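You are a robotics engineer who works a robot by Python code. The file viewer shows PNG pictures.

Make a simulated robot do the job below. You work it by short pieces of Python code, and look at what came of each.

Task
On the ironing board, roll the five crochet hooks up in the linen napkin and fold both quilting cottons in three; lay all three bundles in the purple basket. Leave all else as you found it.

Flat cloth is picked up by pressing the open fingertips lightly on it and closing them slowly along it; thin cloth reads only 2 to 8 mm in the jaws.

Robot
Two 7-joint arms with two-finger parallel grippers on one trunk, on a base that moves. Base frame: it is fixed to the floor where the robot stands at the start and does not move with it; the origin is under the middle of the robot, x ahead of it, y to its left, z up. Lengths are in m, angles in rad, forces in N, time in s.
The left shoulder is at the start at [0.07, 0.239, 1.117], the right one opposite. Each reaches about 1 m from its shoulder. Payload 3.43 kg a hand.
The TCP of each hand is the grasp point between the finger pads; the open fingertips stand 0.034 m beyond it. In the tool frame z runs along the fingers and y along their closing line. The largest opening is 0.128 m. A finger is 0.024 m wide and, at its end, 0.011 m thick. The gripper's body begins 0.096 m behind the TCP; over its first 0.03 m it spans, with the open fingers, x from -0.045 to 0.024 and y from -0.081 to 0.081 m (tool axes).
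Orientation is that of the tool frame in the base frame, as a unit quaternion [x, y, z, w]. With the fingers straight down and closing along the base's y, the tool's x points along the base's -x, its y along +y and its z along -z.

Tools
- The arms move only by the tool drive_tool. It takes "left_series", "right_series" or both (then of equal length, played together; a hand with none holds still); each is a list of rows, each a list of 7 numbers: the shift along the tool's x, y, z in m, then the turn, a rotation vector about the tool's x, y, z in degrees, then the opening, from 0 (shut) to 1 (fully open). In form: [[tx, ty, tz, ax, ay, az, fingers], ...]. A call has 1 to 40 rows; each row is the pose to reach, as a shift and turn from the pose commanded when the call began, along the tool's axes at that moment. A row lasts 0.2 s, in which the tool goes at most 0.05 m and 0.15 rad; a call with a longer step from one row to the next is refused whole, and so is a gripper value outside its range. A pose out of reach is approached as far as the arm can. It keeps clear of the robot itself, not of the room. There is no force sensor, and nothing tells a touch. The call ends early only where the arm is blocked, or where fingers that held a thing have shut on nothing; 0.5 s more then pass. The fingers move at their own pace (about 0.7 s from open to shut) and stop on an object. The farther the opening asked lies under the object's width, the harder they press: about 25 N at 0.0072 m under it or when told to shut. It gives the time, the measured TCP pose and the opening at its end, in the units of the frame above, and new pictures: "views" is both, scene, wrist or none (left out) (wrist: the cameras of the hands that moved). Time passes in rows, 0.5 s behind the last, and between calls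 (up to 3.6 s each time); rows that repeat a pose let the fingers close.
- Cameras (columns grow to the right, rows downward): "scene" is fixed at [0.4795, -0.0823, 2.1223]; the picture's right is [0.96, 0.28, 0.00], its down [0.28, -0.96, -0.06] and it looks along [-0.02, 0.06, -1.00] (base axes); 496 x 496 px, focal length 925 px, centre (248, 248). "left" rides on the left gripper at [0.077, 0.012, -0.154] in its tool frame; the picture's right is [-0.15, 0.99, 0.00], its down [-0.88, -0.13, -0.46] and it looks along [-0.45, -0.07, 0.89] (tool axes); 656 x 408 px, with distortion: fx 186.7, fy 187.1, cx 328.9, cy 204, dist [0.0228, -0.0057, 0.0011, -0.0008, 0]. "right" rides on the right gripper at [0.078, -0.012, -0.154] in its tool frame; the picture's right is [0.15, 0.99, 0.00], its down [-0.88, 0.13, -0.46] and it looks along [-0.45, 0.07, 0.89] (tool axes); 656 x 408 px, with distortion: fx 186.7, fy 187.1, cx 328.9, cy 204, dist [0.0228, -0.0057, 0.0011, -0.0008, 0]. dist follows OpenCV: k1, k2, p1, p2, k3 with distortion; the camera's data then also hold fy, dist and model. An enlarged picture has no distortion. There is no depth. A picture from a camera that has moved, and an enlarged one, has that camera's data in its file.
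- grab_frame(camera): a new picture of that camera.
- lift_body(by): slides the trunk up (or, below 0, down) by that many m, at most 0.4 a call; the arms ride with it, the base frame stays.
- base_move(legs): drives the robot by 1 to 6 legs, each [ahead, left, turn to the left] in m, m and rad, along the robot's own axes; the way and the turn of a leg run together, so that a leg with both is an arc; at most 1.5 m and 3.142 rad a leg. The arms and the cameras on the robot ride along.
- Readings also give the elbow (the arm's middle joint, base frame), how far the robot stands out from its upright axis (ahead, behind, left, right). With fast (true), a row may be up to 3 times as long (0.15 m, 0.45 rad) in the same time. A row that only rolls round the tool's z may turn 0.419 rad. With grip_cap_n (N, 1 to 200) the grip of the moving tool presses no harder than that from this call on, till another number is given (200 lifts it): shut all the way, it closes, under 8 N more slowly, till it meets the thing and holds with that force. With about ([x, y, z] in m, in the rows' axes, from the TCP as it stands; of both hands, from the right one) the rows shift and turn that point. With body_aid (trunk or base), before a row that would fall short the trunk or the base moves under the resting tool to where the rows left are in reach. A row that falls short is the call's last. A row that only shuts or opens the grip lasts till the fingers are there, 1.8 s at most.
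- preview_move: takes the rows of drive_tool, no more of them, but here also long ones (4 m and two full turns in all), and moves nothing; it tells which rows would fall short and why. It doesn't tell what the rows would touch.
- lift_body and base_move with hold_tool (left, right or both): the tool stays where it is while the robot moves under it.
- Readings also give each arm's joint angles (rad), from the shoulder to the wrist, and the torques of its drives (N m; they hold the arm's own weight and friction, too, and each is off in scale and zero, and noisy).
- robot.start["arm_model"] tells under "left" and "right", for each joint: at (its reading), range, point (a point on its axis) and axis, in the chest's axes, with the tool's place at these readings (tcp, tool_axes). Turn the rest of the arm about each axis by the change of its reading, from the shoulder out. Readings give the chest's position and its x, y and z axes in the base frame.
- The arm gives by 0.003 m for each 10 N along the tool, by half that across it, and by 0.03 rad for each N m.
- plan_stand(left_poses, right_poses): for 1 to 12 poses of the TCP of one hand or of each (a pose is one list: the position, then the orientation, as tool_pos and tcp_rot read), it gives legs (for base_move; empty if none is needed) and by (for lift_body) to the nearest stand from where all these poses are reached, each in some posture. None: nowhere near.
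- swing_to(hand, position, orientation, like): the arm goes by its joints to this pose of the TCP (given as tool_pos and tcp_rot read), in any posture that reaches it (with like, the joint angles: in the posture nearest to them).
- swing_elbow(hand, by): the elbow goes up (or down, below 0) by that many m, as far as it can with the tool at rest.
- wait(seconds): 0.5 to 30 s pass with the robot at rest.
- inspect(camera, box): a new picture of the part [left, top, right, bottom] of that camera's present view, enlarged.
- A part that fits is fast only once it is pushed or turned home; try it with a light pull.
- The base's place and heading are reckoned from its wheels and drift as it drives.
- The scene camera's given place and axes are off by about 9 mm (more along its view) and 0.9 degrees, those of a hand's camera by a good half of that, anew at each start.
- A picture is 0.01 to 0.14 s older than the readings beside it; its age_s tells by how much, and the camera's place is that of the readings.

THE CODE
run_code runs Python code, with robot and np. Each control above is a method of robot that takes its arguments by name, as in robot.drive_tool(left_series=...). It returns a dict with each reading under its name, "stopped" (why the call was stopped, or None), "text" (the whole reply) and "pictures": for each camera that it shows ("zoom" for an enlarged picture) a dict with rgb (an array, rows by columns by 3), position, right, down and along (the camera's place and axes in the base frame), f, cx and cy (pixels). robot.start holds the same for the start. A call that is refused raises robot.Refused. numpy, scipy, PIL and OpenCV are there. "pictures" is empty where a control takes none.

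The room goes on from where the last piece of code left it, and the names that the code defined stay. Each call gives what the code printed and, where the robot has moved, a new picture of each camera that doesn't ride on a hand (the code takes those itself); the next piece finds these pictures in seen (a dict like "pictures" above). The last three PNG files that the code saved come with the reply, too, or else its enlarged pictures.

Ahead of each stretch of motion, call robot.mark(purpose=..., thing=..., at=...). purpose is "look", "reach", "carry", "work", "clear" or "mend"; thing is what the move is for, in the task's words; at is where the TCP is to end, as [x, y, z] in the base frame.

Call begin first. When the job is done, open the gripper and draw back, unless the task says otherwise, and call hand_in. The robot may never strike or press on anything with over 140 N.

Request:
begin()

```text
The code runs in /workdir/runs/start0.
clock: 0.0
left_tool_pos: [0.6399, 0.2752, 1.0429]
left_tcp_rot: [0.0, 1.0, 0.0, -0.001]
left_finger_gap: 0.128
left_joint angles: [1.909, 0.737, -1.658, 1.574, 1.82, -1.709, 0.845]
left_joint torques: [24.24, -3.69, 6.52, -0.31, 0.14, -0.03, 0.02]
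left_elbow: [0.391, 0.503, 1.227]
right_tool_pos: [0.5277, -0.2946, 1.081]
right_tcp_rot: [0.0, 1.0, 0.0, -0.001]
right_finger_gap: 0.128
right_joint angles: [2.124, 0.911, -1.754, 1.916, -1.169, 1.698, -2.14]
right_joint torques: [21.23, -7.77, 10.88, -4.86, 0.22, 0.3, 0.09]
right_elbow: [0.318, -0.558, 1.263]
trunk travel left (down, up): [-0.597, 0.343]
robot x, y, heading: [-0.0033, -0.0008, 0.004]
stands out: [0.7, 0.3, 0.58, 0.64]
chest position: [0.0046, -0.0002, 1.1166]
chest axes: [[1.0, 0.0, -0.0041], [0.0, 1.0, 0.0002], [0.0041, -0.0002, 1.0]]
at 0 s; pictures: scene
```

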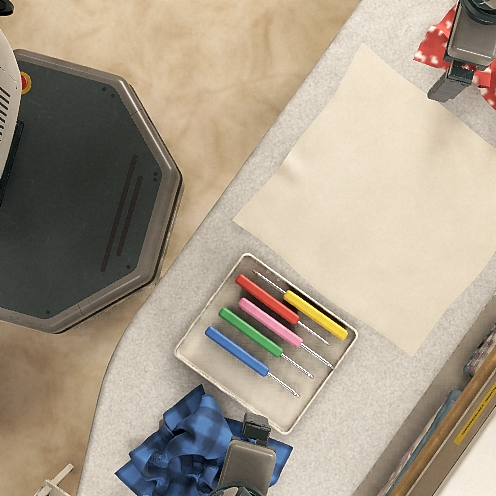

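```python
from PIL import Image
import json
print(robot.start.keys())
print(robot.start['text'])
print(robot.start['arm_model'])
def save(p,name,s=1):
    im=Image.fromarray(p['rgb'])
    if s!=1: im=im.resize((int(im.width*s),int(im.height*s)),Image.LANCZOS)
    im.save(name)
P={}
for c in ['scene','left','right']:
    r=robot.grab_frame(camera=c)
    p=r['pictures'][c]
    P[c]=p
    print(c,{k:v for k,v in p.items() if k!='rgb'})
    save(p,c+'.png',2)
```

```text
dict_keys(['stopped', 'text', 'clock', 'left_tool_pos', 'left_tcp_rot', 'left_finger_gap', 'left_joint angles', 'left_joint torques', 'left_elbow', 'right_tool_pos', 'right_tcp_rot', 'right_finger_gap', 'right_joint angles', 'right_joint torques', 'right_elbow', 'trunk travel left (down, up)', 'robot x, y, heading', 'stands out', 'chest position', 'chest axes', 'pictures', 'arm_model'])
clock: 0.0
left_tool_pos: [0.6399, 0.2752, 1.0429]
left_tcp_rot: [0.0, 1.0, 0.0, -0.001]
left_finger_gap: 0.128
left_joint angles: [1.909, 0.737, -1.658, 1.574, 1.82, -1.709, 0.845]
left_joint torques: [24.24, -3.69, 6.52, -0.31, 0.14, -0.03, 0.02]
left_elbow: [0.391, 0.503, 1.227]
right_tool_pos: [0.5277, -0.2946, 1.081]
right_tcp_rot: [0.0, 1.0, 0.0, -0.001]
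right_finger_gap: 0.128
right_joint angles: [2.124, 0.911, -1.754, 1.916, -1.169, 1.698, -2.14]
right_joint torques: [21.23, -7.77, 10.88, -4.86, 0.22, 0.3, 0.09]
right_elbow: [0.318, -0.558, 1.263]
trunk travel left (down, up): [-0.597, 0.343]
robot x, y, heading: [-0.0033, -0.0008, 0.004]
stands out: [0.7, 0.3, 0.58, 0.64]
chest position: [0.0046, -0.0002, 1.1166]
chest axes: [[1.0, 0.0, -0.0041], [0.0, 1.0, 0.0002], [0.0041, -0.0002, 1.0]]
{'left': {'at': [1.90974, 0.73618, -1.65876, 1.57464, 1.8209, -1.70815, 0.84456], 'range': [[-1.15192, 2.96706], [-0.40143, 2.56563], [-2.56563, 2.56563], [0.03491, 2.51327], [-2.86234, 2.86234], [-2.00713, 2.00713], [-3.00197, 3.00197]], 'point': [[0.0654, 0.1635, 0.0006], [0.0654, 0.2396, 0.0006], [0.1551, 0.3259, 0.0326], [0.3859, 0.5032, 0.112], [0.4795, 0.4452, 0.1354], [0.6298, 0.2757, 0.1678], [0.6302, 0.2757, 0.1128]], 'axis': [[0.0, -1.0, 0.0002], [-0.3364, 0.0002, 0.9417], [-0.6979, -0.6714, -0.2492], [0.2796, 0.0649, -0.9579], [-0.6567, 0.7408, -0.1415], [-0.7478, -0.6639, -0.0048], [-0.0067, 0.0002, 1.0]], 'slides': [False, False, False, False, False, False, False], 'tcp': [0.6314, 0.2756, -0.0682], 'tool_axes': [[-1.0, 0.0003, -0.0067], [0.0003, 1.0, -0.0002], [0.0067, -0.0002, -1.0]]}, 'right': {'at': [2.12459, 0.91036, -1.75406, 1.91672, -1.16955, 1.69821, -2.14047], 'range': [[-1.15192, 2.96706], [-0.40143, 2.56563], [-2.56563, 2.56563], [0.03491, 2.51327], [-2.86234, 2.86234], [-2.00713, 2.00713], [-3.00197, 3.00197]], 'point': [[0.0654, -0.1631, 0.0007], [0.0654, -0.2392, 0.0007], [0.1323, -0.3407, 0.0424], [0.3131, -0.5578, 0.1482], [0.3949, -0.4854, 0.1751], [0.5172, -0.2943, 0.2051], [0.5176, -0.2943, 0.1501]], 'axis': [[0.0, -1.0, 0.0002], [0.5294, -0.0002, -0.8484], [0.5205, -0.7897, 0.3249], [-0.3984, 0.112,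 0.9104], [0.534, 0.8353, 0.131], [-0.8421, 0.5393, -0.0059], [0.0071, 0.0001, -1.0]], 'slides': [False, False, False, False, False, False, False], 'tcp': [0.5188, -0.2942, -0.0309], 'tool_axes': [[-1.0, -0.0001, -0.0071], [-0.0001, 1.0, 0.0001], [0.0071, 0.0001, -1.0]]}}
scene {'position': array([ 0.4795, -0.0823,  2.1223]), 'right': array([0.96, 0.28, 0.  ]), 'down': array([ 0.2794, -0.958 , -0.0644]), 'along': array([-0.018 ,  0.0618, -0.9979]), 'f': 924.7, 'cx': 248.0, 'cy': 248.0, 'age_s': 0.037}
left {'position': array([0.5632, 0.2863, 1.1961]), 'right': array([ 1.469e-01,  9.892e-01, -4.000e-04]), 'down': array([ 0.8811, -0.1307,  0.4546]), 'along': array([ 0.4497, -0.0671, -0.8907]), 'f': 186.7, 'cx': 328.9, 'cy': 204.0, 'fy': 187.1, 'dist': array([ 0.0228, -0.0057,  0.0011, -0.0008,  0.    ]), 'model': 'radial', 'age_s': 0.038}
right {'position': array([ 0.4503, -0.3066,  1.235 ]), 'right': array([-1.461e-01,  9.893e-01,  3.000e-04]), 'down': array([0.881 , 0.13  , 0.4549]), 'along': array([ 0.45  ,  0.0668, -0.8905]), 'f': 186.7, 'cx': 328.9, 'cy': 204.0, 'fy': 187.1, 'dist': array([ 0.0228, -0.0057,  0.0011, -0.0008,  0.    ]), 'model': 'radial', 'age_s': 0.055}
at 0 s; pictures: scene.png, left.png, right.png
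```

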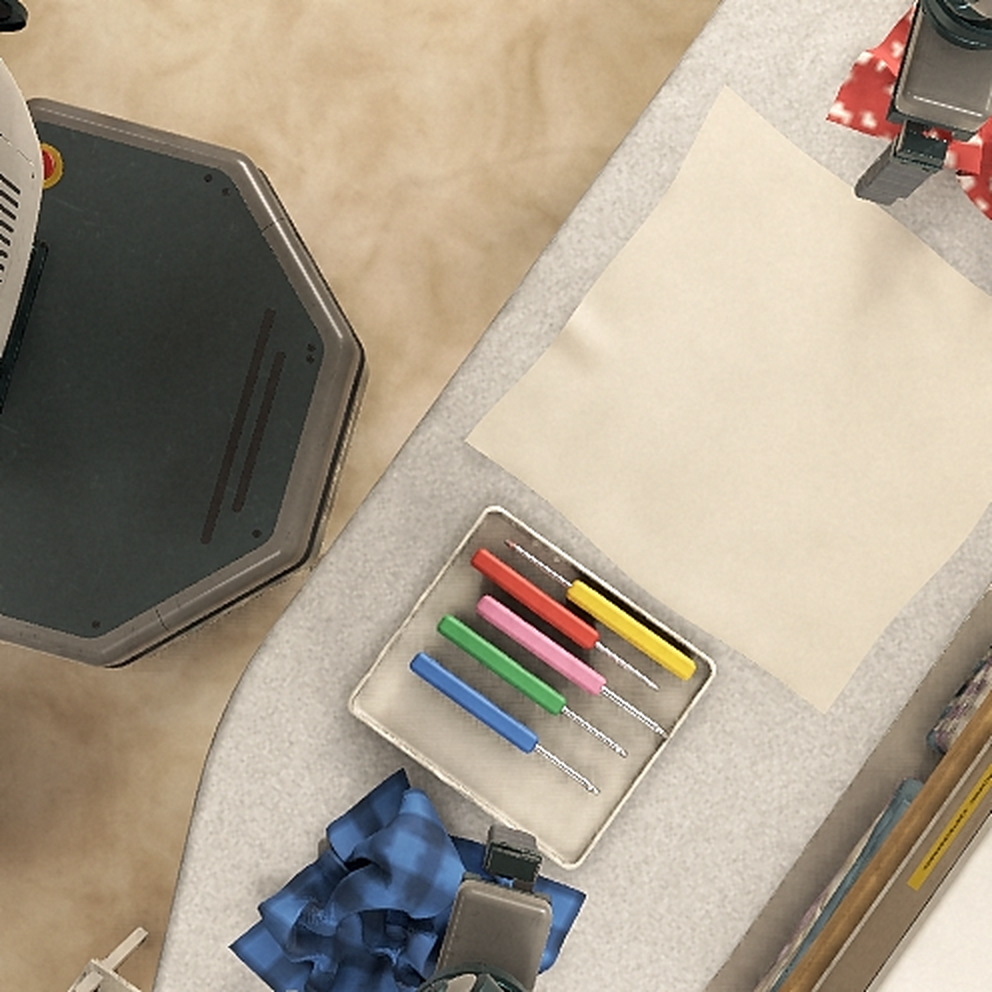

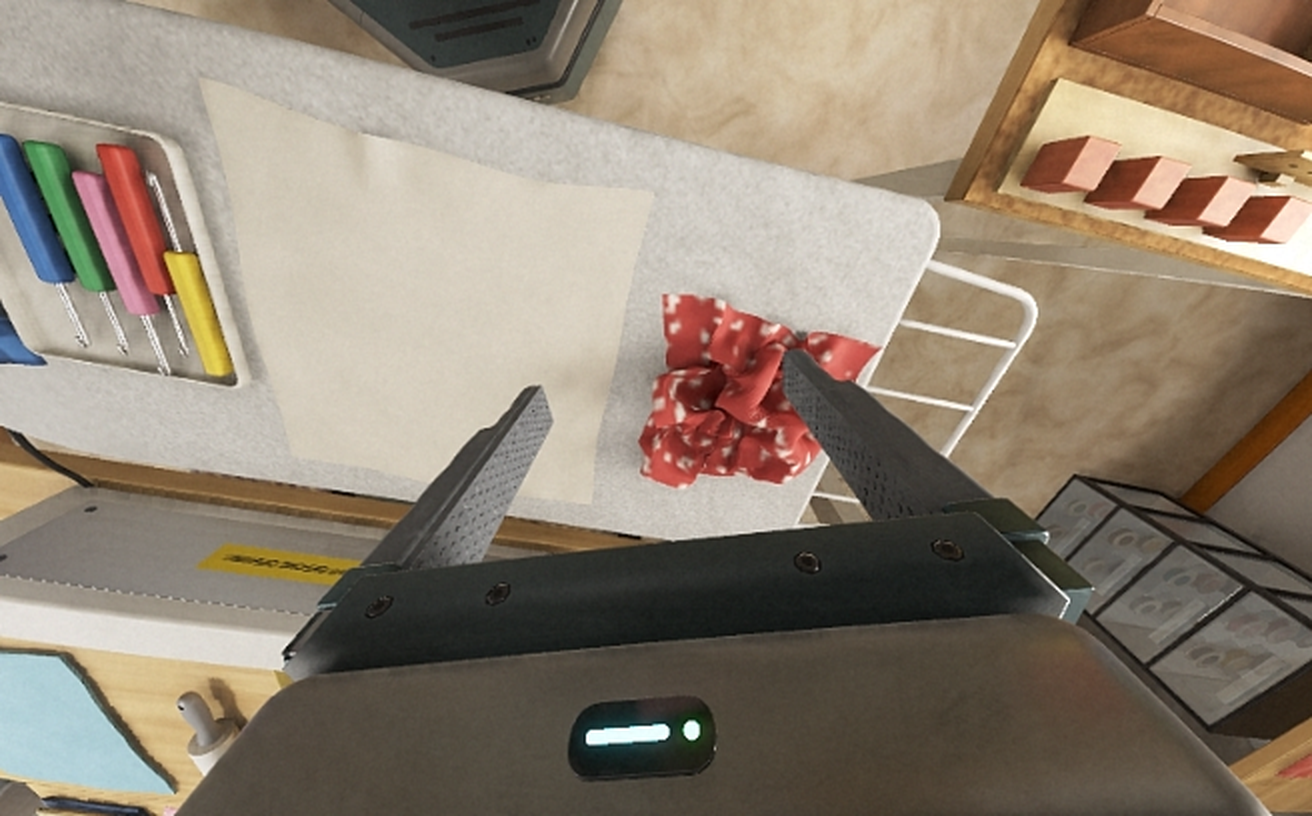

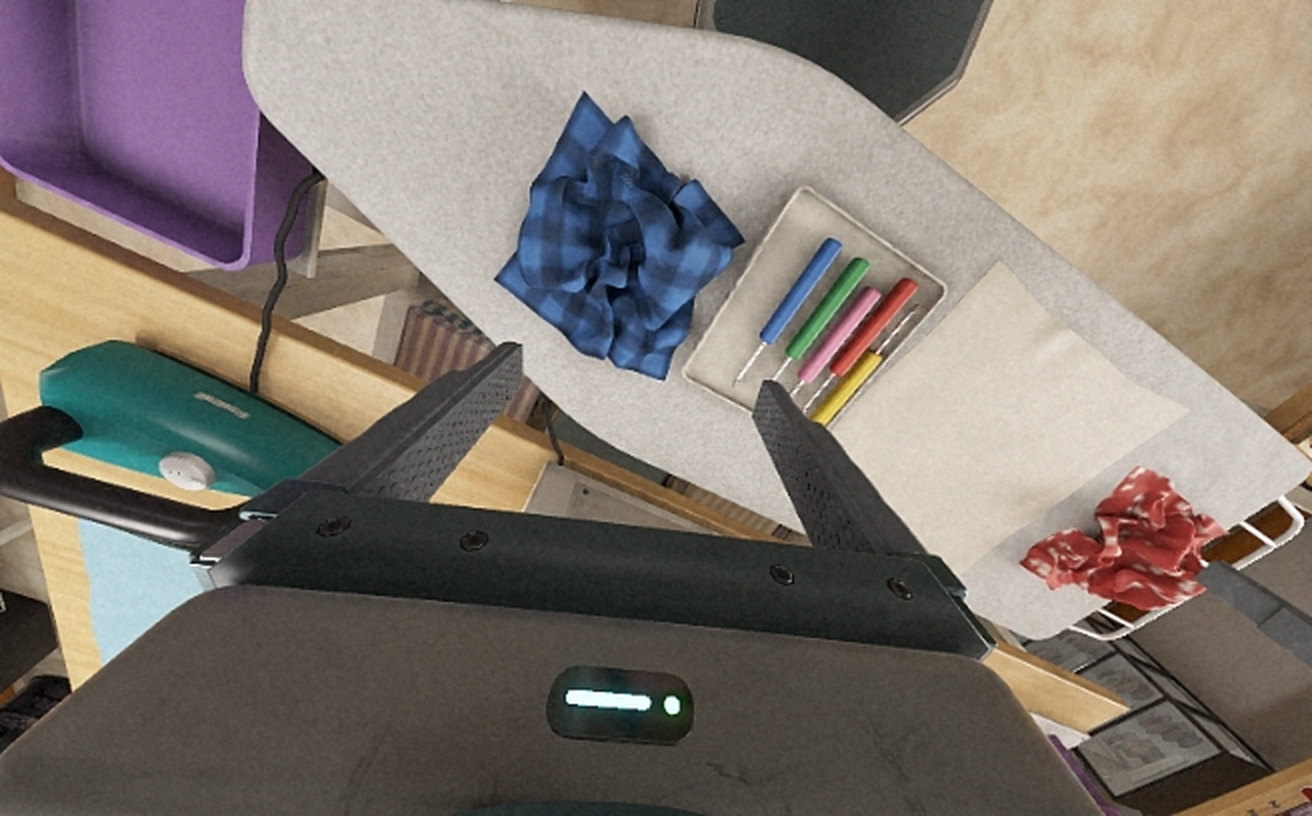

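```python
import cv2
from scipy.spatial.transform import Rotation as Rot
np.set_printoptions(precision=4,suppress=True,linewidth=150)
def ray(p,u,v):
    fx=p['f']; fy=p.get('fy',fx)
    if 'dist' in p and p['dist'] is not None:
        K=np.array([[fx,0,p['cx']],[0,fy,p['cy']],[0,0,1]])
        x,y=cv2.undistortPointsIter(np.array([[[u,v]]],float),K,np.array(p['dist'],float),None,None,(3,50,1e-9))[0,0]
    else:
        x=(u-p['cx'])/fx; y=(v-p['cy'])/fy
    d=np.array(p['along'])+x*np.array(p['right'])+y*np.array(p['down'])
    return np.array(p['position'],float),d/np.linalg.norm(d)
def onz(p,u,v,z):
    o,d=ray(p,u,v); return o+d*(z-o[2])/d[2]
def proj(p,X):
    X=np.asarray(X,float); D=X-np.array(p['position'])
    zz=D@np.array(p['along']); x=D@np.array(p['right'])/zz; y=D@np.array(p['down'])/zz
    fx=p['f']; fy=p.get('fy',fx)
    if 'dist' in p and p['dist'] is not None:
        k1,k2,p1,p2,k3=p['dist']; r2=x*x+y*y
        f=1+k1*r2+k2*r2*r2+k3*r2**3
        bad=r2>5
        x,y=x*f+2*p1*x*y+p2*(r2+2*x*x), y*f+p1*(r2+2*y*y)+2*p2*x*y
        x=np.where(bad,1e4,x)
    u=fx*x+p['cx']; v=fy*y+p['cy']
    u=np.where(zz<=0,-1e4,u)
    return np.stack([u,v],-1)
def tri(obs):
    A=np.zeros((3,3));b=np.zeros(3);R=[]
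    for p,u,v in obs:
        o,d=ray(p,u,v);M=np.eye(3)-np.outer(d,d);A+=M;b+=M@o;R.append((o,M))
    X=np.linalg.solve(A,b)
    return X,[round(float(np.linalg.norm(M@(X-o))),4) for o,M in R]
S,L,R_=P['scene'],P['left'],P['right']
pts={'napA':[(S,466/2,441/2),(L,200/2,77/2),(R_,998/2,260/2)],
'napB':[(S,727/2,85/2),(L,655/2,190/2),(R_,1190/2,410/2)],
'napD':[(S,825/2,713/2),(L,291/2,456/2)],
'redc':[(S,826/2,119/2),(L,663/2,294/2),(R_,1140/2,466/2)],
'bluec1':[(S,229/2,945/2),(R_,585/2,91/2)],
'bluec2':[(S,587/2,894/2),(R_,667/2,380/2)],
'bluec3':[(S,404/2,768/2),(R_,746/2,242/2)],
'trayc':[(S,494/2,508/2),(L,166/2,137/2),(R_,945/2,288/2)],
'yel':[(S,690/2,672/2),(L,220/2,372/2)],
}
for k,o in pts.items(): print(k,*tri(o))
```

```text
napA [0.4367 0.0114 0.8737] [0.0169, 0.0095, 0.0101]
napB [0.5429 0.2965 0.8715] [0.0193, 0.0102, 0.0114]
napD [ 0.7084 -0.0825  0.8998] [0.0033, 0.0033]
redc [0.6157 0.2911 0.8757] [0.0207, 0.01, 0.0122]
bluec1 [ 0.3573 -0.3791  0.7632] [0.0137, 0.0137]
bluec2 [ 0.6009 -0.2599  0.8461] [0.0154, 0.0154]
bluec3 [ 0.4539 -0.2065  0.789 ] [0.0071, 0.0071]
trayc [ 0.4662 -0.0273  0.8803] [0.016, 0.0083, 0.0109]
yel [ 0.618  -0.0818  0.9067] [0.0062, 0.0062]
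at 0 s; pictures: none, as the robot has not moved
```

```python
Z={}
def zoom(cam,box,name,s=1):
    r=robot.inspect(camera=cam,box=box); p=r['pictures']['zoom']; save(p,name+'.png',s); Z[name]=p
    print(name,p['rgb'].shape,{k:v for k,v in p.items() if k!='rgb'})
    return p
zoom('scene',[160,240,380,460],'s_tray')
zoom('scene',[330,0,496,166],'s_red')
zoom('scene',[100,330,300,496],'s_blue')
for k,o in pts.items():
    if len(o)==3: print(k,*tri(o[1:]))
```

```text
s_tray (496, 496, 3) {'position': array([ 0.4795, -0.0823,  2.1223]), 'right': array([0.96, 0.28, 0.  ]), 'down': array([ 0.2794, -0.958 , -0.0644]), 'along': array([-0.018 ,  0.0618, -0.9979]), 'f': 2084.7, 'cx': 198.4, 'cy': 18.0, 'age_s': 0.037}
s_red (496, 496, 3) {'position': array([ 0.4795, -0.0823,  2.1223]), 'right': array([0.96, 0.28, 0.  ]), 'down': array([ 0.2794, -0.958 , -0.0644]), 'along': array([-0.018 ,  0.0618, -0.9979]), 'f': 2762.9, 'cx': -245.0, 'cy': 741.0, 'age_s': 0.037}
s_blue (496, 496, 3) {'position': array([ 0.4795, -0.0823,  2.1223]), 'right': array([0.96, 0.28, 0.  ]), 'down': array([ 0.2794, -0.958 , -0.0644]), 'along': array([-0.018 ,  0.0618, -0.9979]), 'f': 2293.2, 'cx': 367.0, 'cy': -119.0, 'age_s': 0.037}
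napA [0.4408 0.0003 0.8733] [0.0008, 0.0008]
napB [0.5488 0.2861 0.8724] [0.003, 0.003]
redc [0.6227 0.2817 0.874 ] [0.002, 0.002]
trayc [ 0.4692 -0.0389  0.8796] [0.0012, 0.0012]
at 0 s; pictures: s_tray.png, s_red.png, s_blue.png
```

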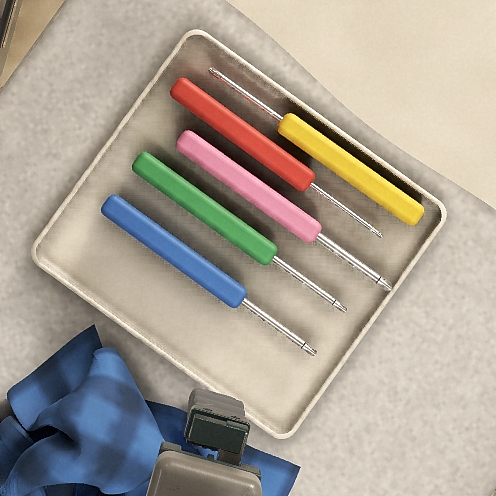

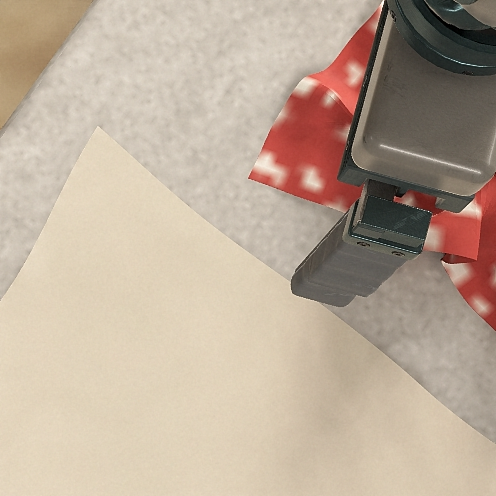

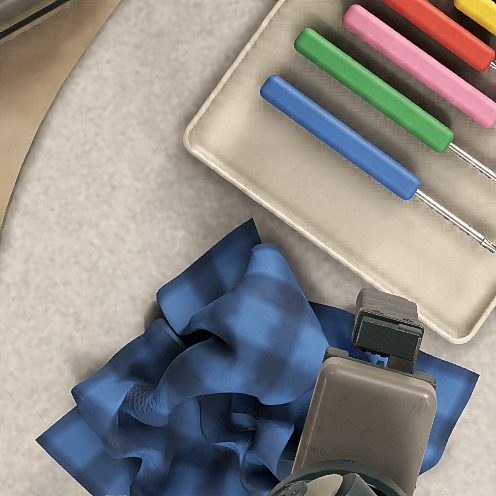

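```python
zoom('left',[300,125,460,265],'l_red')
zoom('right',[230,30,400,200],'r_blue')
zoom('right',[0,0,220,220],'r_basket')
```

```text
l_red (412, 656, 3) {'position': array([0.5632, 0.2863, 1.1961]), 'right': array([ 0.1469,  0.9892, -0.0004]), 'down': array([ 0.8811, -0.1307,  0.4546]), 'along': array([ 0.4497, -0.0671, -0.8907]), 'f': 552.0, 'cx': 178.5, 'cy': 232.3, 'age_s': 0.038}
r_blue (412, 656, 3) {'position': array([ 0.4503, -0.3066,  1.235 ]), 'right': array([-0.1461,  0.9893,  0.0003]), 'down': array([0.881 , 0.13  , 0.4549]), 'along': array([ 0.45  ,  0.0668, -0.8905]), 'f': 458.8, 'cx': 361.4, 'cy': 421.4, 'age_s': 0.055}
r_basket (412, 656, 3) {'position': array([ 0.4503, -0.3066,  1.235 ]), 'right': array([-0.1461,  0.9893,  0.0003]), 'down': array([0.881 , 0.13  , 0.4549]), 'along': array([ 0.45  ,  0.0668, -0.8905]), 'f': 346.1, 'cx': 621.2, 'cy': 382.2, 'age_s': 0.055}
at 0 s; pictures: l_red.png, r_blue.png, r_basket.png
```

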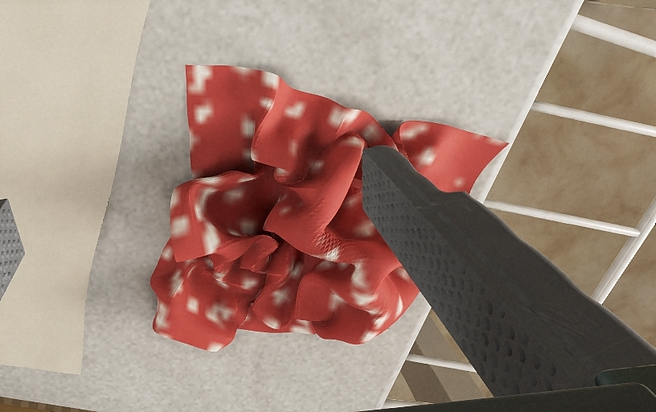

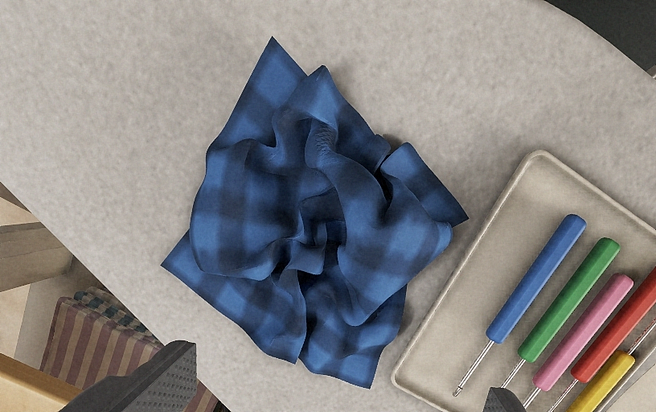

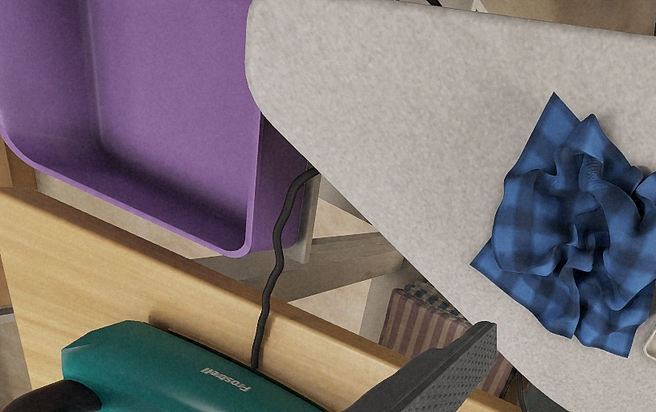

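```python
zoom('left',[240,160,420,230],'l_tips',2)
zoom('right',[230,155,410,225],'r_tips',2)
zoom('left',[0,20,160,220],'l_tray',2)
```

```text
l_tips (412, 656, 3) {'position': array([0.5632, 0.2863, 1.1961]), 'right': array([ 0.1469,  0.9892, -0.0004]), 'down': array([ 0.8811, -0.1307,  0.4546]), 'along': array([ 0.4497, -0.0671, -0.8907]), 'f': 683.7, 'cx': 323.6, 'cy': 238.5, 'age_s': 0.038}
r_tips (412, 656, 3) {'position': array([ 0.4503, -0.3066,  1.235 ]), 'right': array([-0.1461,  0.9893,  0.0003]), 'down': array([0.881 , 0.13  , 0.4549]), 'along': array([ 0.45  ,  0.0668, -0.8905]), 'f': 684.0, 'cx': 359.8, 'cy': 256.8, 'age_s': 0.055}
l_tray (412, 656, 3) {'position': array([0.5632, 0.2863, 1.1961]), 'right': array([ 0.1469,  0.9892, -0.0004]), 'down': array([ 0.8811, -0.1307,  0.4546]), 'along': array([ 0.4497, -0.0671, -0.8907]), 'f': 383.9, 'cx': 689.0, 'cy': 379.6, 'age_s': 0.038}
at 0 s; pictures: l_tips.png, r_tips.png, l_tray.png
```

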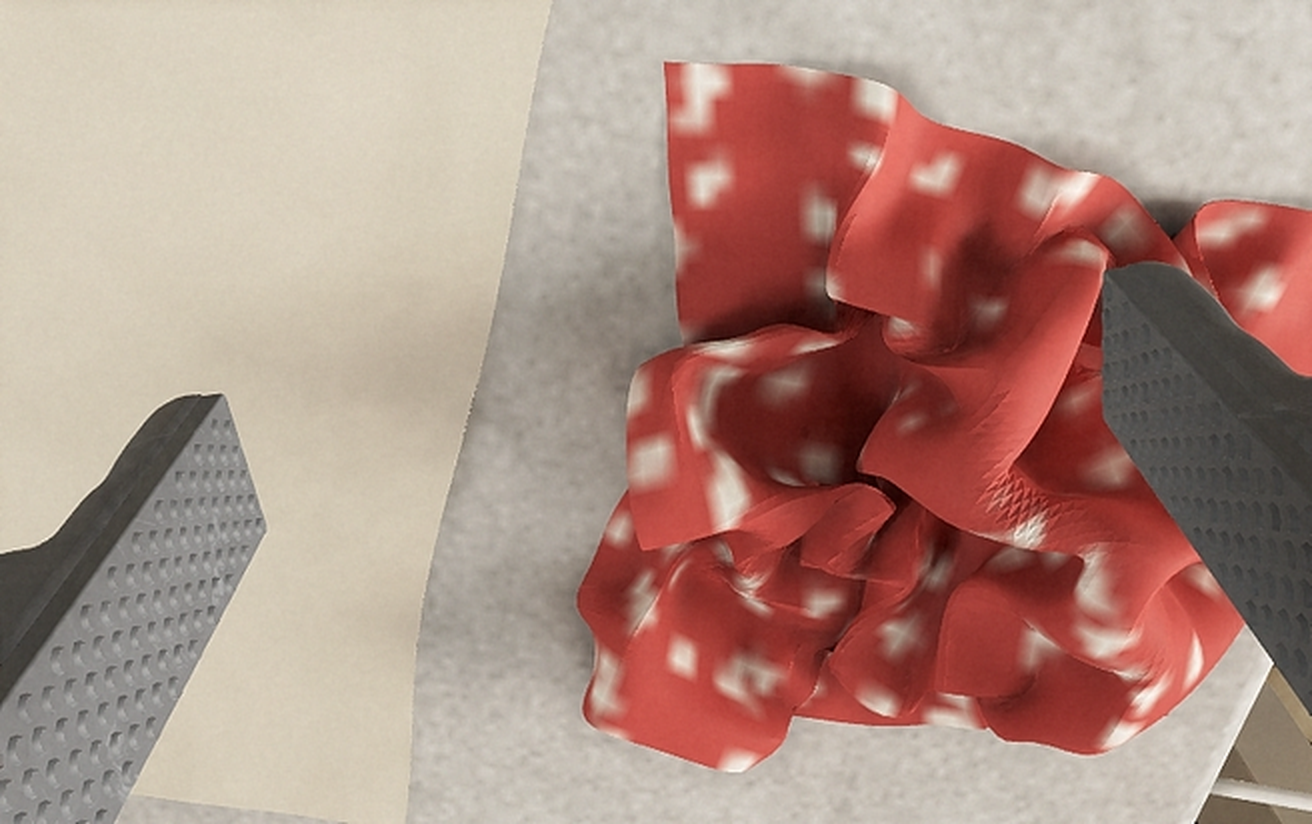

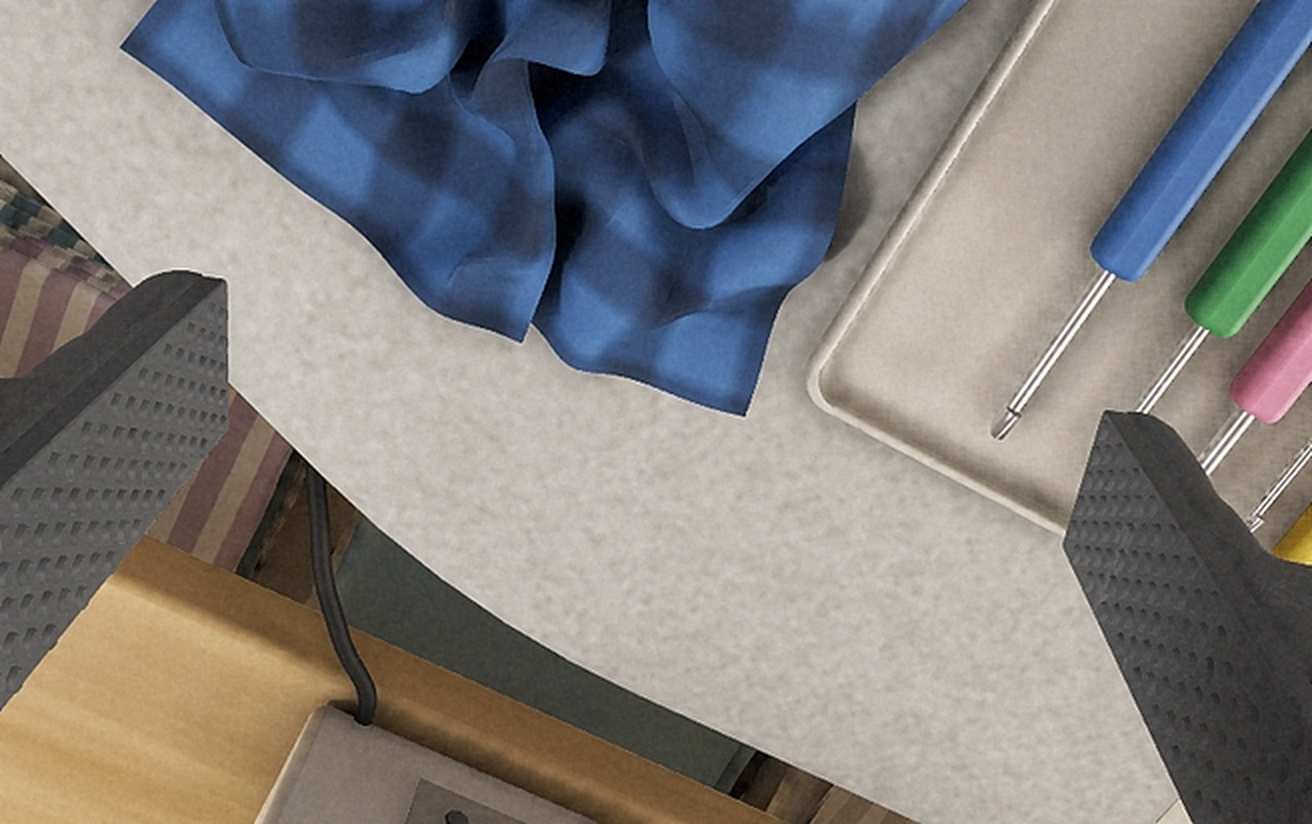

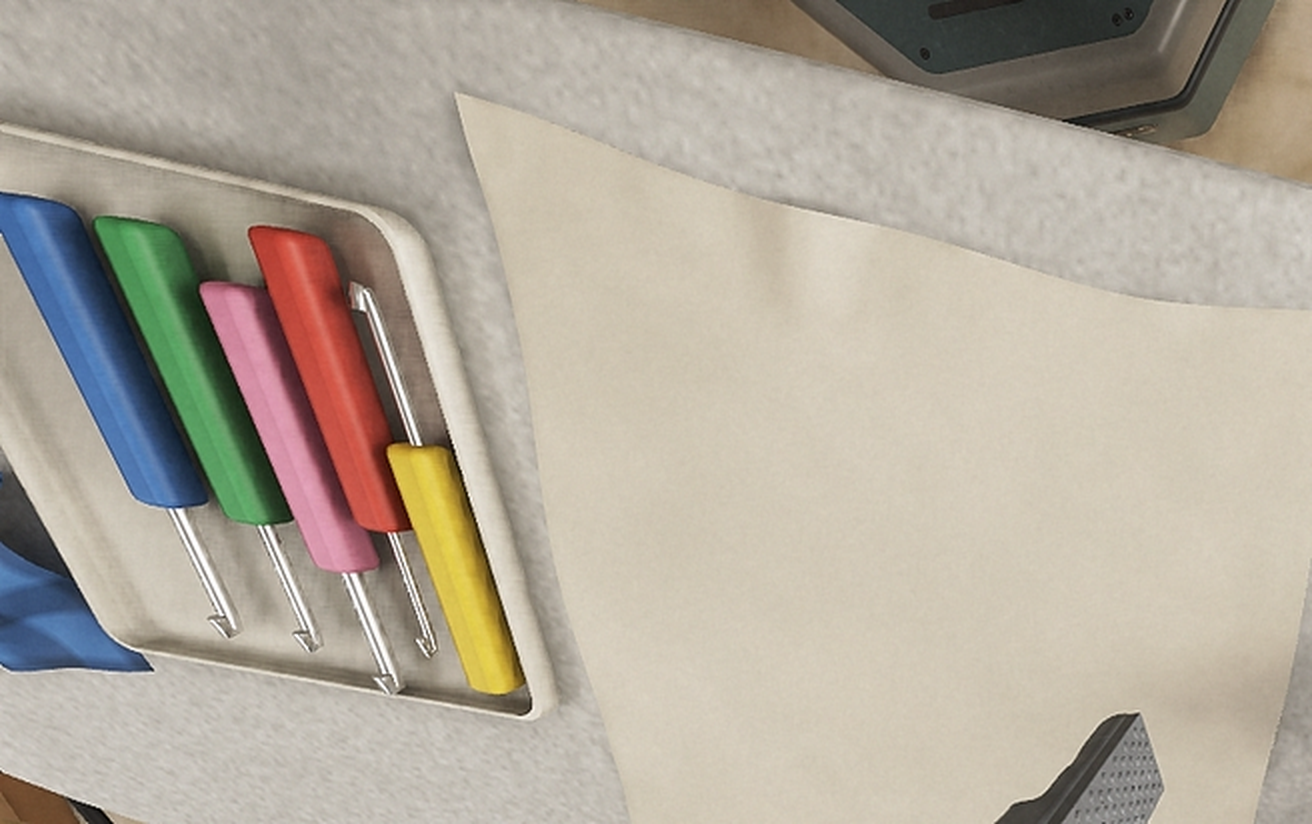

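```python
zoom('right',[440,100,640,260],'r_nap',2)
zoom('left',[90,20,340,270],'l_nap',2)
zoom('scene',[210,150,496,436],'s_nap',2)
```

```text
r_nap (412, 656, 3) {'position': array([ 0.4503, -0.3066,  1.235 ]), 'right': array([-0.1461,  0.9893,  0.0003]), 'down': array([0.881 , 0.13  , 0.4549]), 'along': array([ 0.45  ,  0.0668, -0.8905]), 'f': 485.2, 'cx': -214.8, 'cy': 267.8, 'age_s': 0.055}
l_nap (412, 656, 3) {'position': array([0.5632, 0.2863, 1.1961]), 'right': array([ 0.1469,  0.9892, -0.0004]), 'down': array([ 0.8811, -0.1307,  0.4546]), 'along': array([ 0.4497, -0.0671, -0.8907]), 'f': 311.4, 'cx': 513.4, 'cy': 302.1, 'age_s': 0.038}
s_nap (496, 496, 3) {'position': array([ 0.4795, -0.0823,  2.1223]), 'right': array([0.96, 0.28, 0.  ]), 'down': array([ 0.2794, -0.958 , -0.0644]), 'along': array([-0.018 ,  0.0618, -0.9979]), 'f': 1603.6, 'cx': 65.9, 'cy': 170.0, 'age_s': 0.037}
at 0 s; pictures: r_nap.png, l_nap.png, s_nap.png
```

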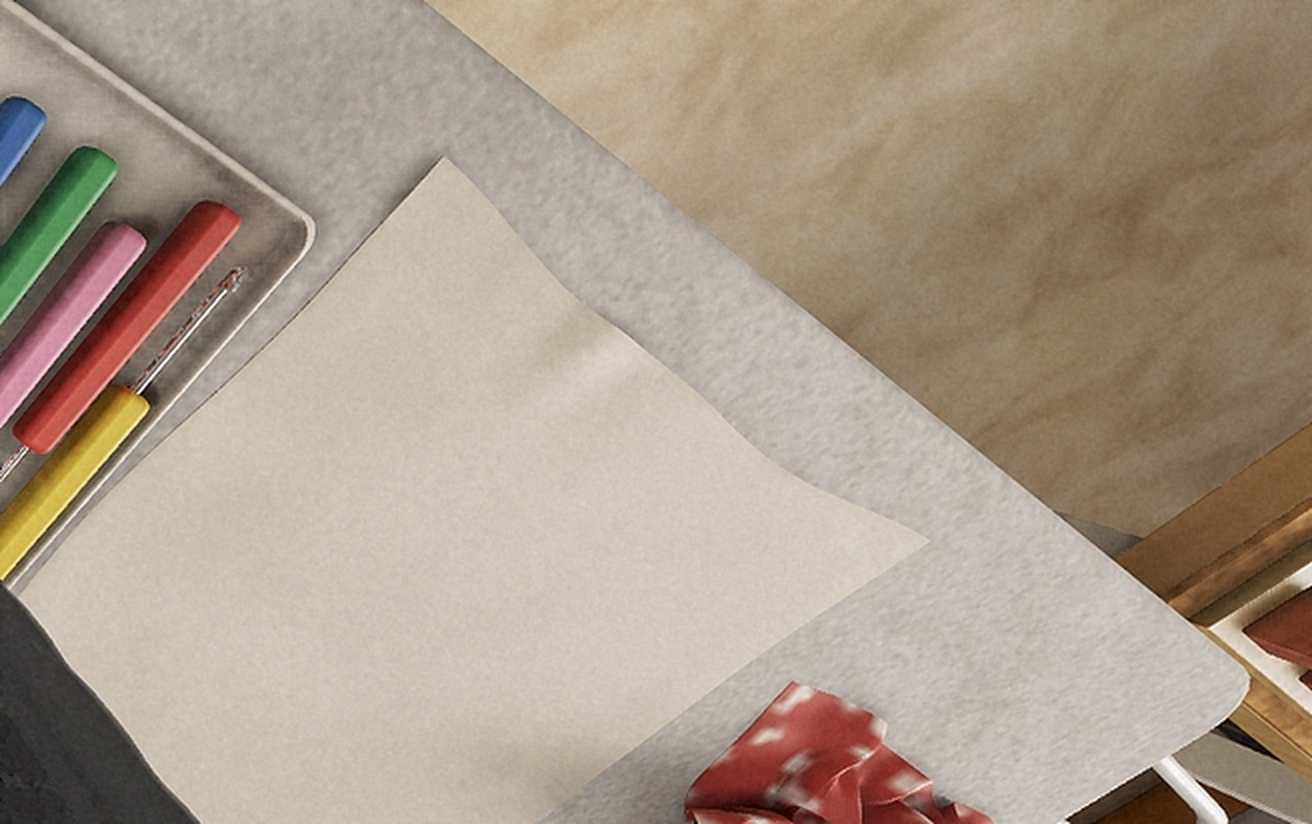

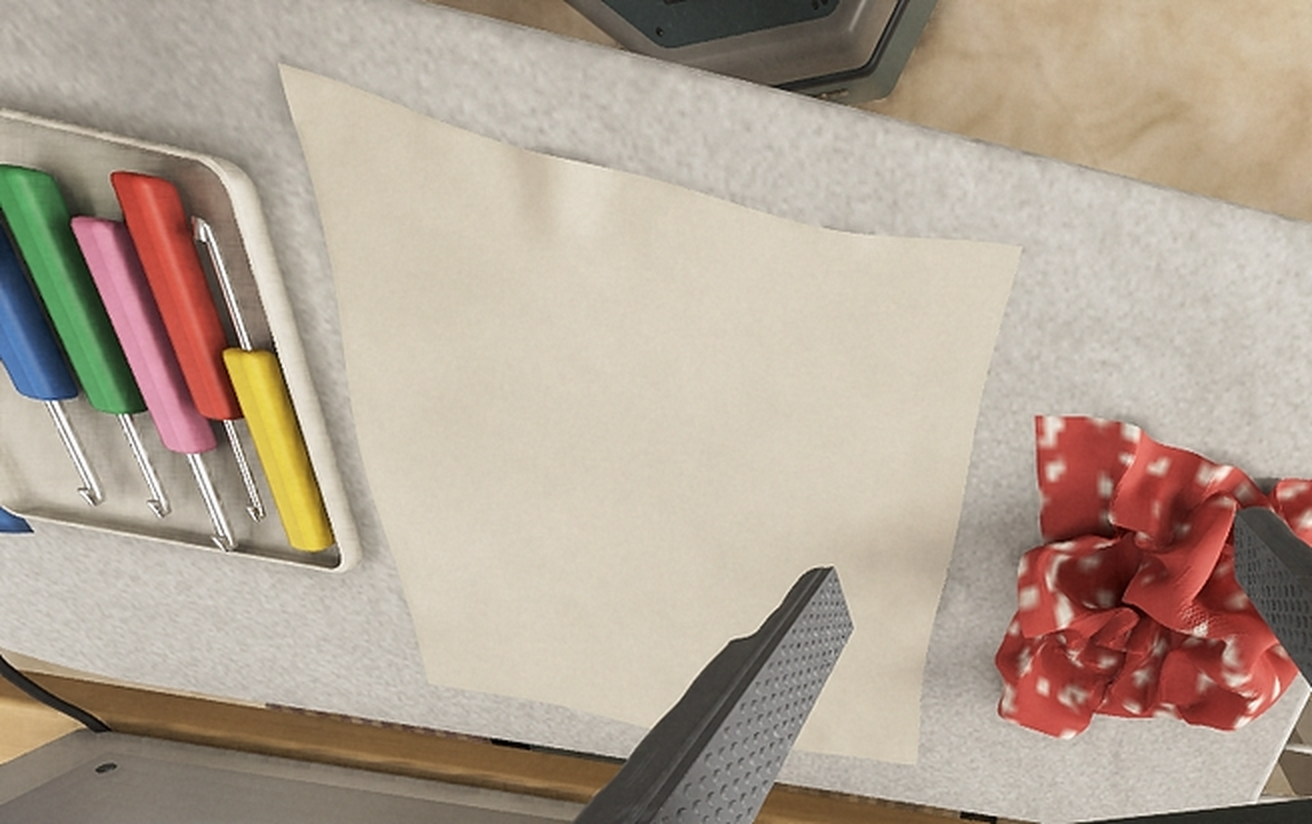

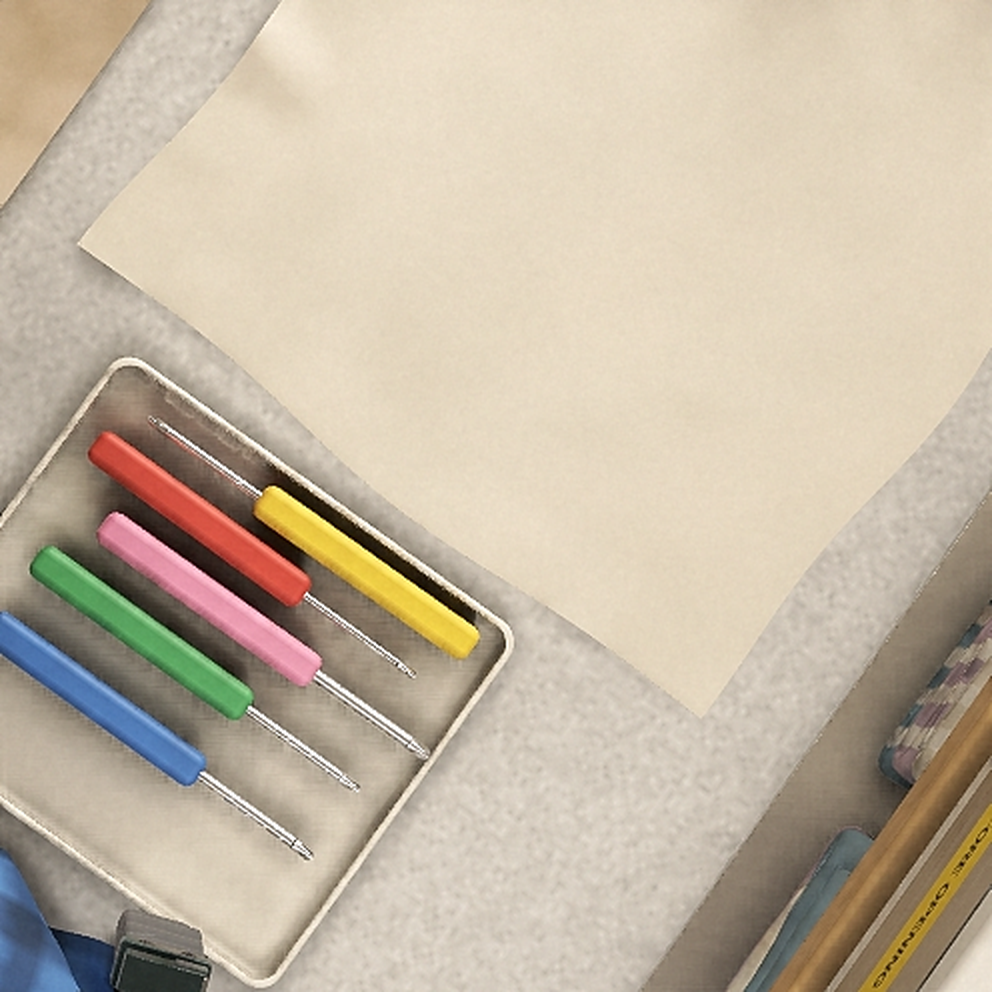

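```python
from scipy.optimize import least_squares
st0=robot.start
def T_of(st,h): return np.array(st[h+'_tool_pos'],float),Rot.from_quat(st[h+'_tcp_rot']).as_matrix()
# correction: in camera's own axes (right,down,along): dt (3), rotvec(3)
def corr(p,e):
    q=dict(p); M=np.stack([p['right'],p['down'],p['along']],1).astype(float)
    U,_,Vt=np.linalg.svd(M); M=U@Vt
    q['position']=np.array(p['position'])+M@e[:3]
    M2=M@Rot.from_rotvec(e[3:6]).as_matrix()
    q['right'],q['down'],q['along']=M2[:,0],M2[:,1],M2[:,2]
    return q
Z['S']=S;Z['L']=L;Z['R']=R_
camof=lambda n:{'s':0,'l':1,'r':2}[n[0].lower()]
h=lambda *a:tuple(x/2 for x in a)
OBS={
'napA':[('s_nap',*h(78,243)),('l_tray',*h(455,92)),('r_nap',*h(443,156))],
'napB':[('s_red',98,126),('l_nap',*h(1023,247)),('r_nap',*h(930,541))],
'napD':[('s_nap',*h(703,718)),('l_nap',*h(428,682))],
'redc':[('s_red',248,179),('l_tips',*h(665,61)),('r_nap',*h(792,681))],
'blue1':[('s_blue',35,439),('r_blue',273,36)],
'blue2':[('s_blue',479,375),('r_tips',*h(746,416)),('l_tray',*h(155,671))],
'blue3':[('s_blue',253,217),('r_blue',469,219)],
'bluetip':[('s_tray',316,354),('r_tips',*h(996,438)),('l_tray',*h(234,636))],
'bluej':[('s_tray',243,300),('r_tips',*h(1110,273)),('l_tray',*h(175,508))],
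'greenj':[('s_tray',274,258),('r_tips',*h(1204,329)),('l_tray',*h(263,525))],
'yelj':[('s_tray',281,119),('r_nap',*h(136,391)),('l_tray',*h(417,446))],
}
flat=['napA','napB','napD','blue1']
pl,Rl=T_of(st0,'left');pr,Rr=T_of(st0,'right')
TIP=[('l_tips',*h(220,395),'left',1,-1),('l_tips',*h(266,527),'left',-1,-1),('l_tips',*h(1106,270),'left',1,1),('l_tips',*h(1104,410),'left',-1,1),
('r_tips',*h(226,280),'right',1,-1),('r_tips',*h(229,412),'right',-1,-1),('r_tips',*h(1105,411),'right',1,1),('r_tips',*h(1063,545),'right',-1,1)]
names=list(OBS)
def res(x,verbose=False):
    E=x[:18].reshape(3,6); w,tz,zb=x[18:21]; X=x[21:].reshape(-1,3); r=[]
    for k,Xi in zip(names,X):
        for n,u,v in OBS[k]:
            p=corr(Z[n],E[camof(n)]); d=(proj(p,Xi)-[u,v]); r+=list(d/0.8)
            if verbose: print(k,n,d)
        if k in flat: r.append((Xi[2]-zb)/0.0015)
    for n,u,v,hd,sx,sy in TIP:
        pp,RR=T_of(st0,hd); Xi=pp+RR@np.array([sx*w,sy*0.064,tz])
        d=proj(corr(Z[n],E[camof(n)]),Xi)-[u,v]; r+=list(d/1.5)
        if verbose: print(n,d)
    r+=list(E[0,:3]/[.006,.006,.012])+list(E[0,3:]/0.01)
    for i in (1,2): r+=list(E[i,:3]/0.003)+list(E[i,3:]/0.006)
    r+=[(w-0.011)/0.003,(tz-0.034)/0.001]
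    return np.array(r)
x0=np.r_[np.zeros(18),0.011,0.034,0.873,np.concatenate([tri([(Z[n],u,v) for n,u,v in OBS[k]])[0] for k in names])]
sol=least_squares(res,x0); x=sol.x; res(x,True)
E=x[:18].reshape(3,6); print(E,x[18:21]); 
cov=np.linalg.inv(sol.jac.T@sol.jac); print(np.sqrt(np.diag(cov))[:21])
for k,Xi in zip(names,x[21:].reshape(-1,3)): print(k,Xi)
```

```text
napA s_nap [-0.3465  0.2377]
napA l_tray [0.124  0.0661]
napA r_nap [0.1665 0.1427]
napB s_red [0.2172 0.0623]
napB l_nap [-0.0937 -0.3948]
napB r_nap [0.0232 0.0502]
napD s_nap [-0.6635  0.0181]
napD l_nap [0.4458 0.9088]
redc s_red [ 0.0174 -0.1315]
redc l_tips [-0.0981  0.0023]
redc r_nap [-0.0689  0.0109]
blue1 s_blue [-0.2385  0.1457]
blue1 r_blue [0.1992 0.1828]
blue2 s_blue [ 0.1409 -0.3029]
blue2 r_tips [-0.2659 -0.1682]
blue2 l_tray [-0.085   0.1674]
blue3 s_blue [-0.073 -0.031]
blue3 r_blue [-0.0297  0.0895]
bluetip s_tray [ 0.0936 -0.4062]
bluetip r_tips [-0.1739 -0.5179]
bluetip l_tray [-0.1241  0.8103]
bluej s_tray [0.1659 0.3841]
bluej r_tips [ 0.2458 -0.0448]
bluej l_tray [ 0.0604 -0.2228]
greenj s_tray [0.0098 0.0525]
greenj r_tips [ 0.044  -0.0277]
greenj l_tray [0.0116 0.0178]
yelj s_tray [0.4084 0.1353]
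yelj r_nap [-0.1836  0.4337]
yelj l_tray [-0.0174 -0.9526]
l_tips [ 1.3452 -0.4493]
l_tips [-1.2447 -2.0997]
l_tips [-0.5556  0.8687]
l_tips [0.2911 1.1624]
r_tips [ 0.2426 -0.6194]
r_tips [-0.8258  3.9289]
r_tips [ 0.0853 -0.4287]
r_tips [ 1.1161 -2.9303]
[[ 0.0022  0.006  -0.0014 -0.0149  0.0007  0.0124]
 [-0.001  -0.0049  0.0003  0.0011 -0.0056 -0.0011]
 [ 0.0079 -0.0008  0.0004  0.002   0.0039 -0.0094]] [0.0109 0.0336 0.878 ]
[0.0051 0.0049 0.0016 0.0038 0.0041 0.0018 0.0007 0.001  0.001  0.0042 0.0028 0.0015 0.0006 0.001  0.001  0.0043 0.0025 0.0018 0.0002 0.0009 0.0017]
napA [0.4363 0.0025 0.8781]
napB [0.5425 0.2847 0.8776]
napD [ 0.7183 -0.11    0.8781]
redc [0.6147 0.2797 0.8771]
blue1 [ 0.3754 -0.3651  0.878 ]
blue2 [ 0.5964 -0.2683  0.8767]
blue3 [ 0.4562 -0.2198  0.8754]
bluetip [ 0.5866 -0.2004  0.8894]
bluej [ 0.5371 -0.182   0.8882]
greenj [ 0.548  -0.1532  0.8884]
yelj [ 0.5304 -0.0731  0.888 ]
at 0 s; pictures: none, as the robot has not moved
```

```python
from PIL import ImageDraw
ZB=0.877
def C(p,cam): return corr(p,E[{'scene':0,'left':1,'right':2}[cam]])
cS,cL,cR=C(S,'scene'),C(L,'left'),C(R_,'right')
e1=onz(cS,722/2,0,ZB); e2=onz(cS,330/2,545/2,ZB); print(e1,e2)
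d=e1-e2; ang=np.arctan2(d[1],d[0]); print(np.degrees(ang))
print(onz(cL,140/2,0,ZB),onz(cL,915/2,196/2,ZB))
d=onz(cL,915/2,196/2,ZB)-onz(cL,140/2,0,ZB); print(np.degrees(np.arctan2(d[1],d[0])))
```

```text
[0.5247 0.3406 0.877 ] [ 0.3679 -0.0899  0.877 ]
69.98951671650354
[ 0.3967 -0.0095  0.877 ] [0.5739 0.4715 0.877 ]
69.77110481013614
at 0 s; pictures: none, as the robot has not moved
```

```python
TH=np.radians(-20.0)
Av=np.array([np.cos(TH),np.sin(TH),0]);Bv=np.array([-np.sin(TH),np.cos(TH),0]);Zv=np.array([0,0,1.])
def W(a,b,z=0): return a*Av+b*Bv+z*Zv
def AB(X): X=np.asarray(X); return np.stack([X@Av,X@Bv,X[...,2]],-1)
def ortho(p,a0,a1,b0,b1,z=None,res_=0.001,grid=0.05,name=None,marks=()):
    # picture: right = -b (robot's right), up = +a (away from robot)
    z=ZB if z is None else z
    bs=np.arange(b1,b0,-res_)-res_/2; as_=np.arange(a1,a0,-res_)-res_/2
    BB,AA=np.meshgrid(bs,as_)
    X=AA[...,None]*Av+BB[...,None]*Bv+z*Zv
    uv=(proj(p,X)-0.5).astype(np.float32)
    im=Image.fromarray(cv2.remap(p['rgb'],uv[...,0],uv[...,1],cv2.INTER_CUBIC))
    if grid:
        dr=ImageDraw.Draw(im,'RGBA')
        for a in np.arange(np.ceil(a0/grid)*grid,a1,grid):
            y=(a1-a)/res_; dr.line([(0,y),(im.width,y)],fill=(0,255,255,70)); dr.text((2,y),f'{a:.2f}',fill=(255,0,255,255))
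        for b in np.arange(np.ceil(b0/grid)*grid,b1,grid):
            x=(b1-b)/res_; dr.line([(x,0),(x,im.height)],fill=(0,255,255,70)); dr.text((x+1,2),f'{b:.2f}',fill=(255,0,255,255))
        for m in marks:
            x=(b1-m[1])/res_;y=(a1-m[0])/res_; dr.ellipse([x-3,y-3,x+3,y+3],outline=(0,255,0,255))
    if name: im.save(name)
    return im
ortho(cS,0.25,0.9,-0.35,0.65,name='oS.png',res_=0.0008)
ortho(cL,0.2,1.0,-0.2,1.0,name='oL.png')
ortho(cR,0.2,1.0,-1.0,0.4,name='oR.png')
for k,Xi in zip(names,x[21:].reshape(-1,3)): print(k,AB(Xi))
```

```text
napA [0.4092 0.1516 0.8781]
napB [0.4124 0.4531 0.8776]
napD [0.7126 0.1423 0.8781]
redc [0.482  0.473  0.8771]
blue1 [ 0.4776 -0.2147  0.878 ]
blue2 [ 0.6522 -0.0481  0.8767]
blue3 [ 0.5038 -0.0505  0.8754]
bluetip [0.6198 0.0123 0.8894]
bluej [0.5669 0.0127 0.8882]
greenj [0.5673 0.0435 0.8884]
yelj [0.5234 0.1127 0.888 ]
at 0 s; pictures: oS.png, oL.png, oR.png
```

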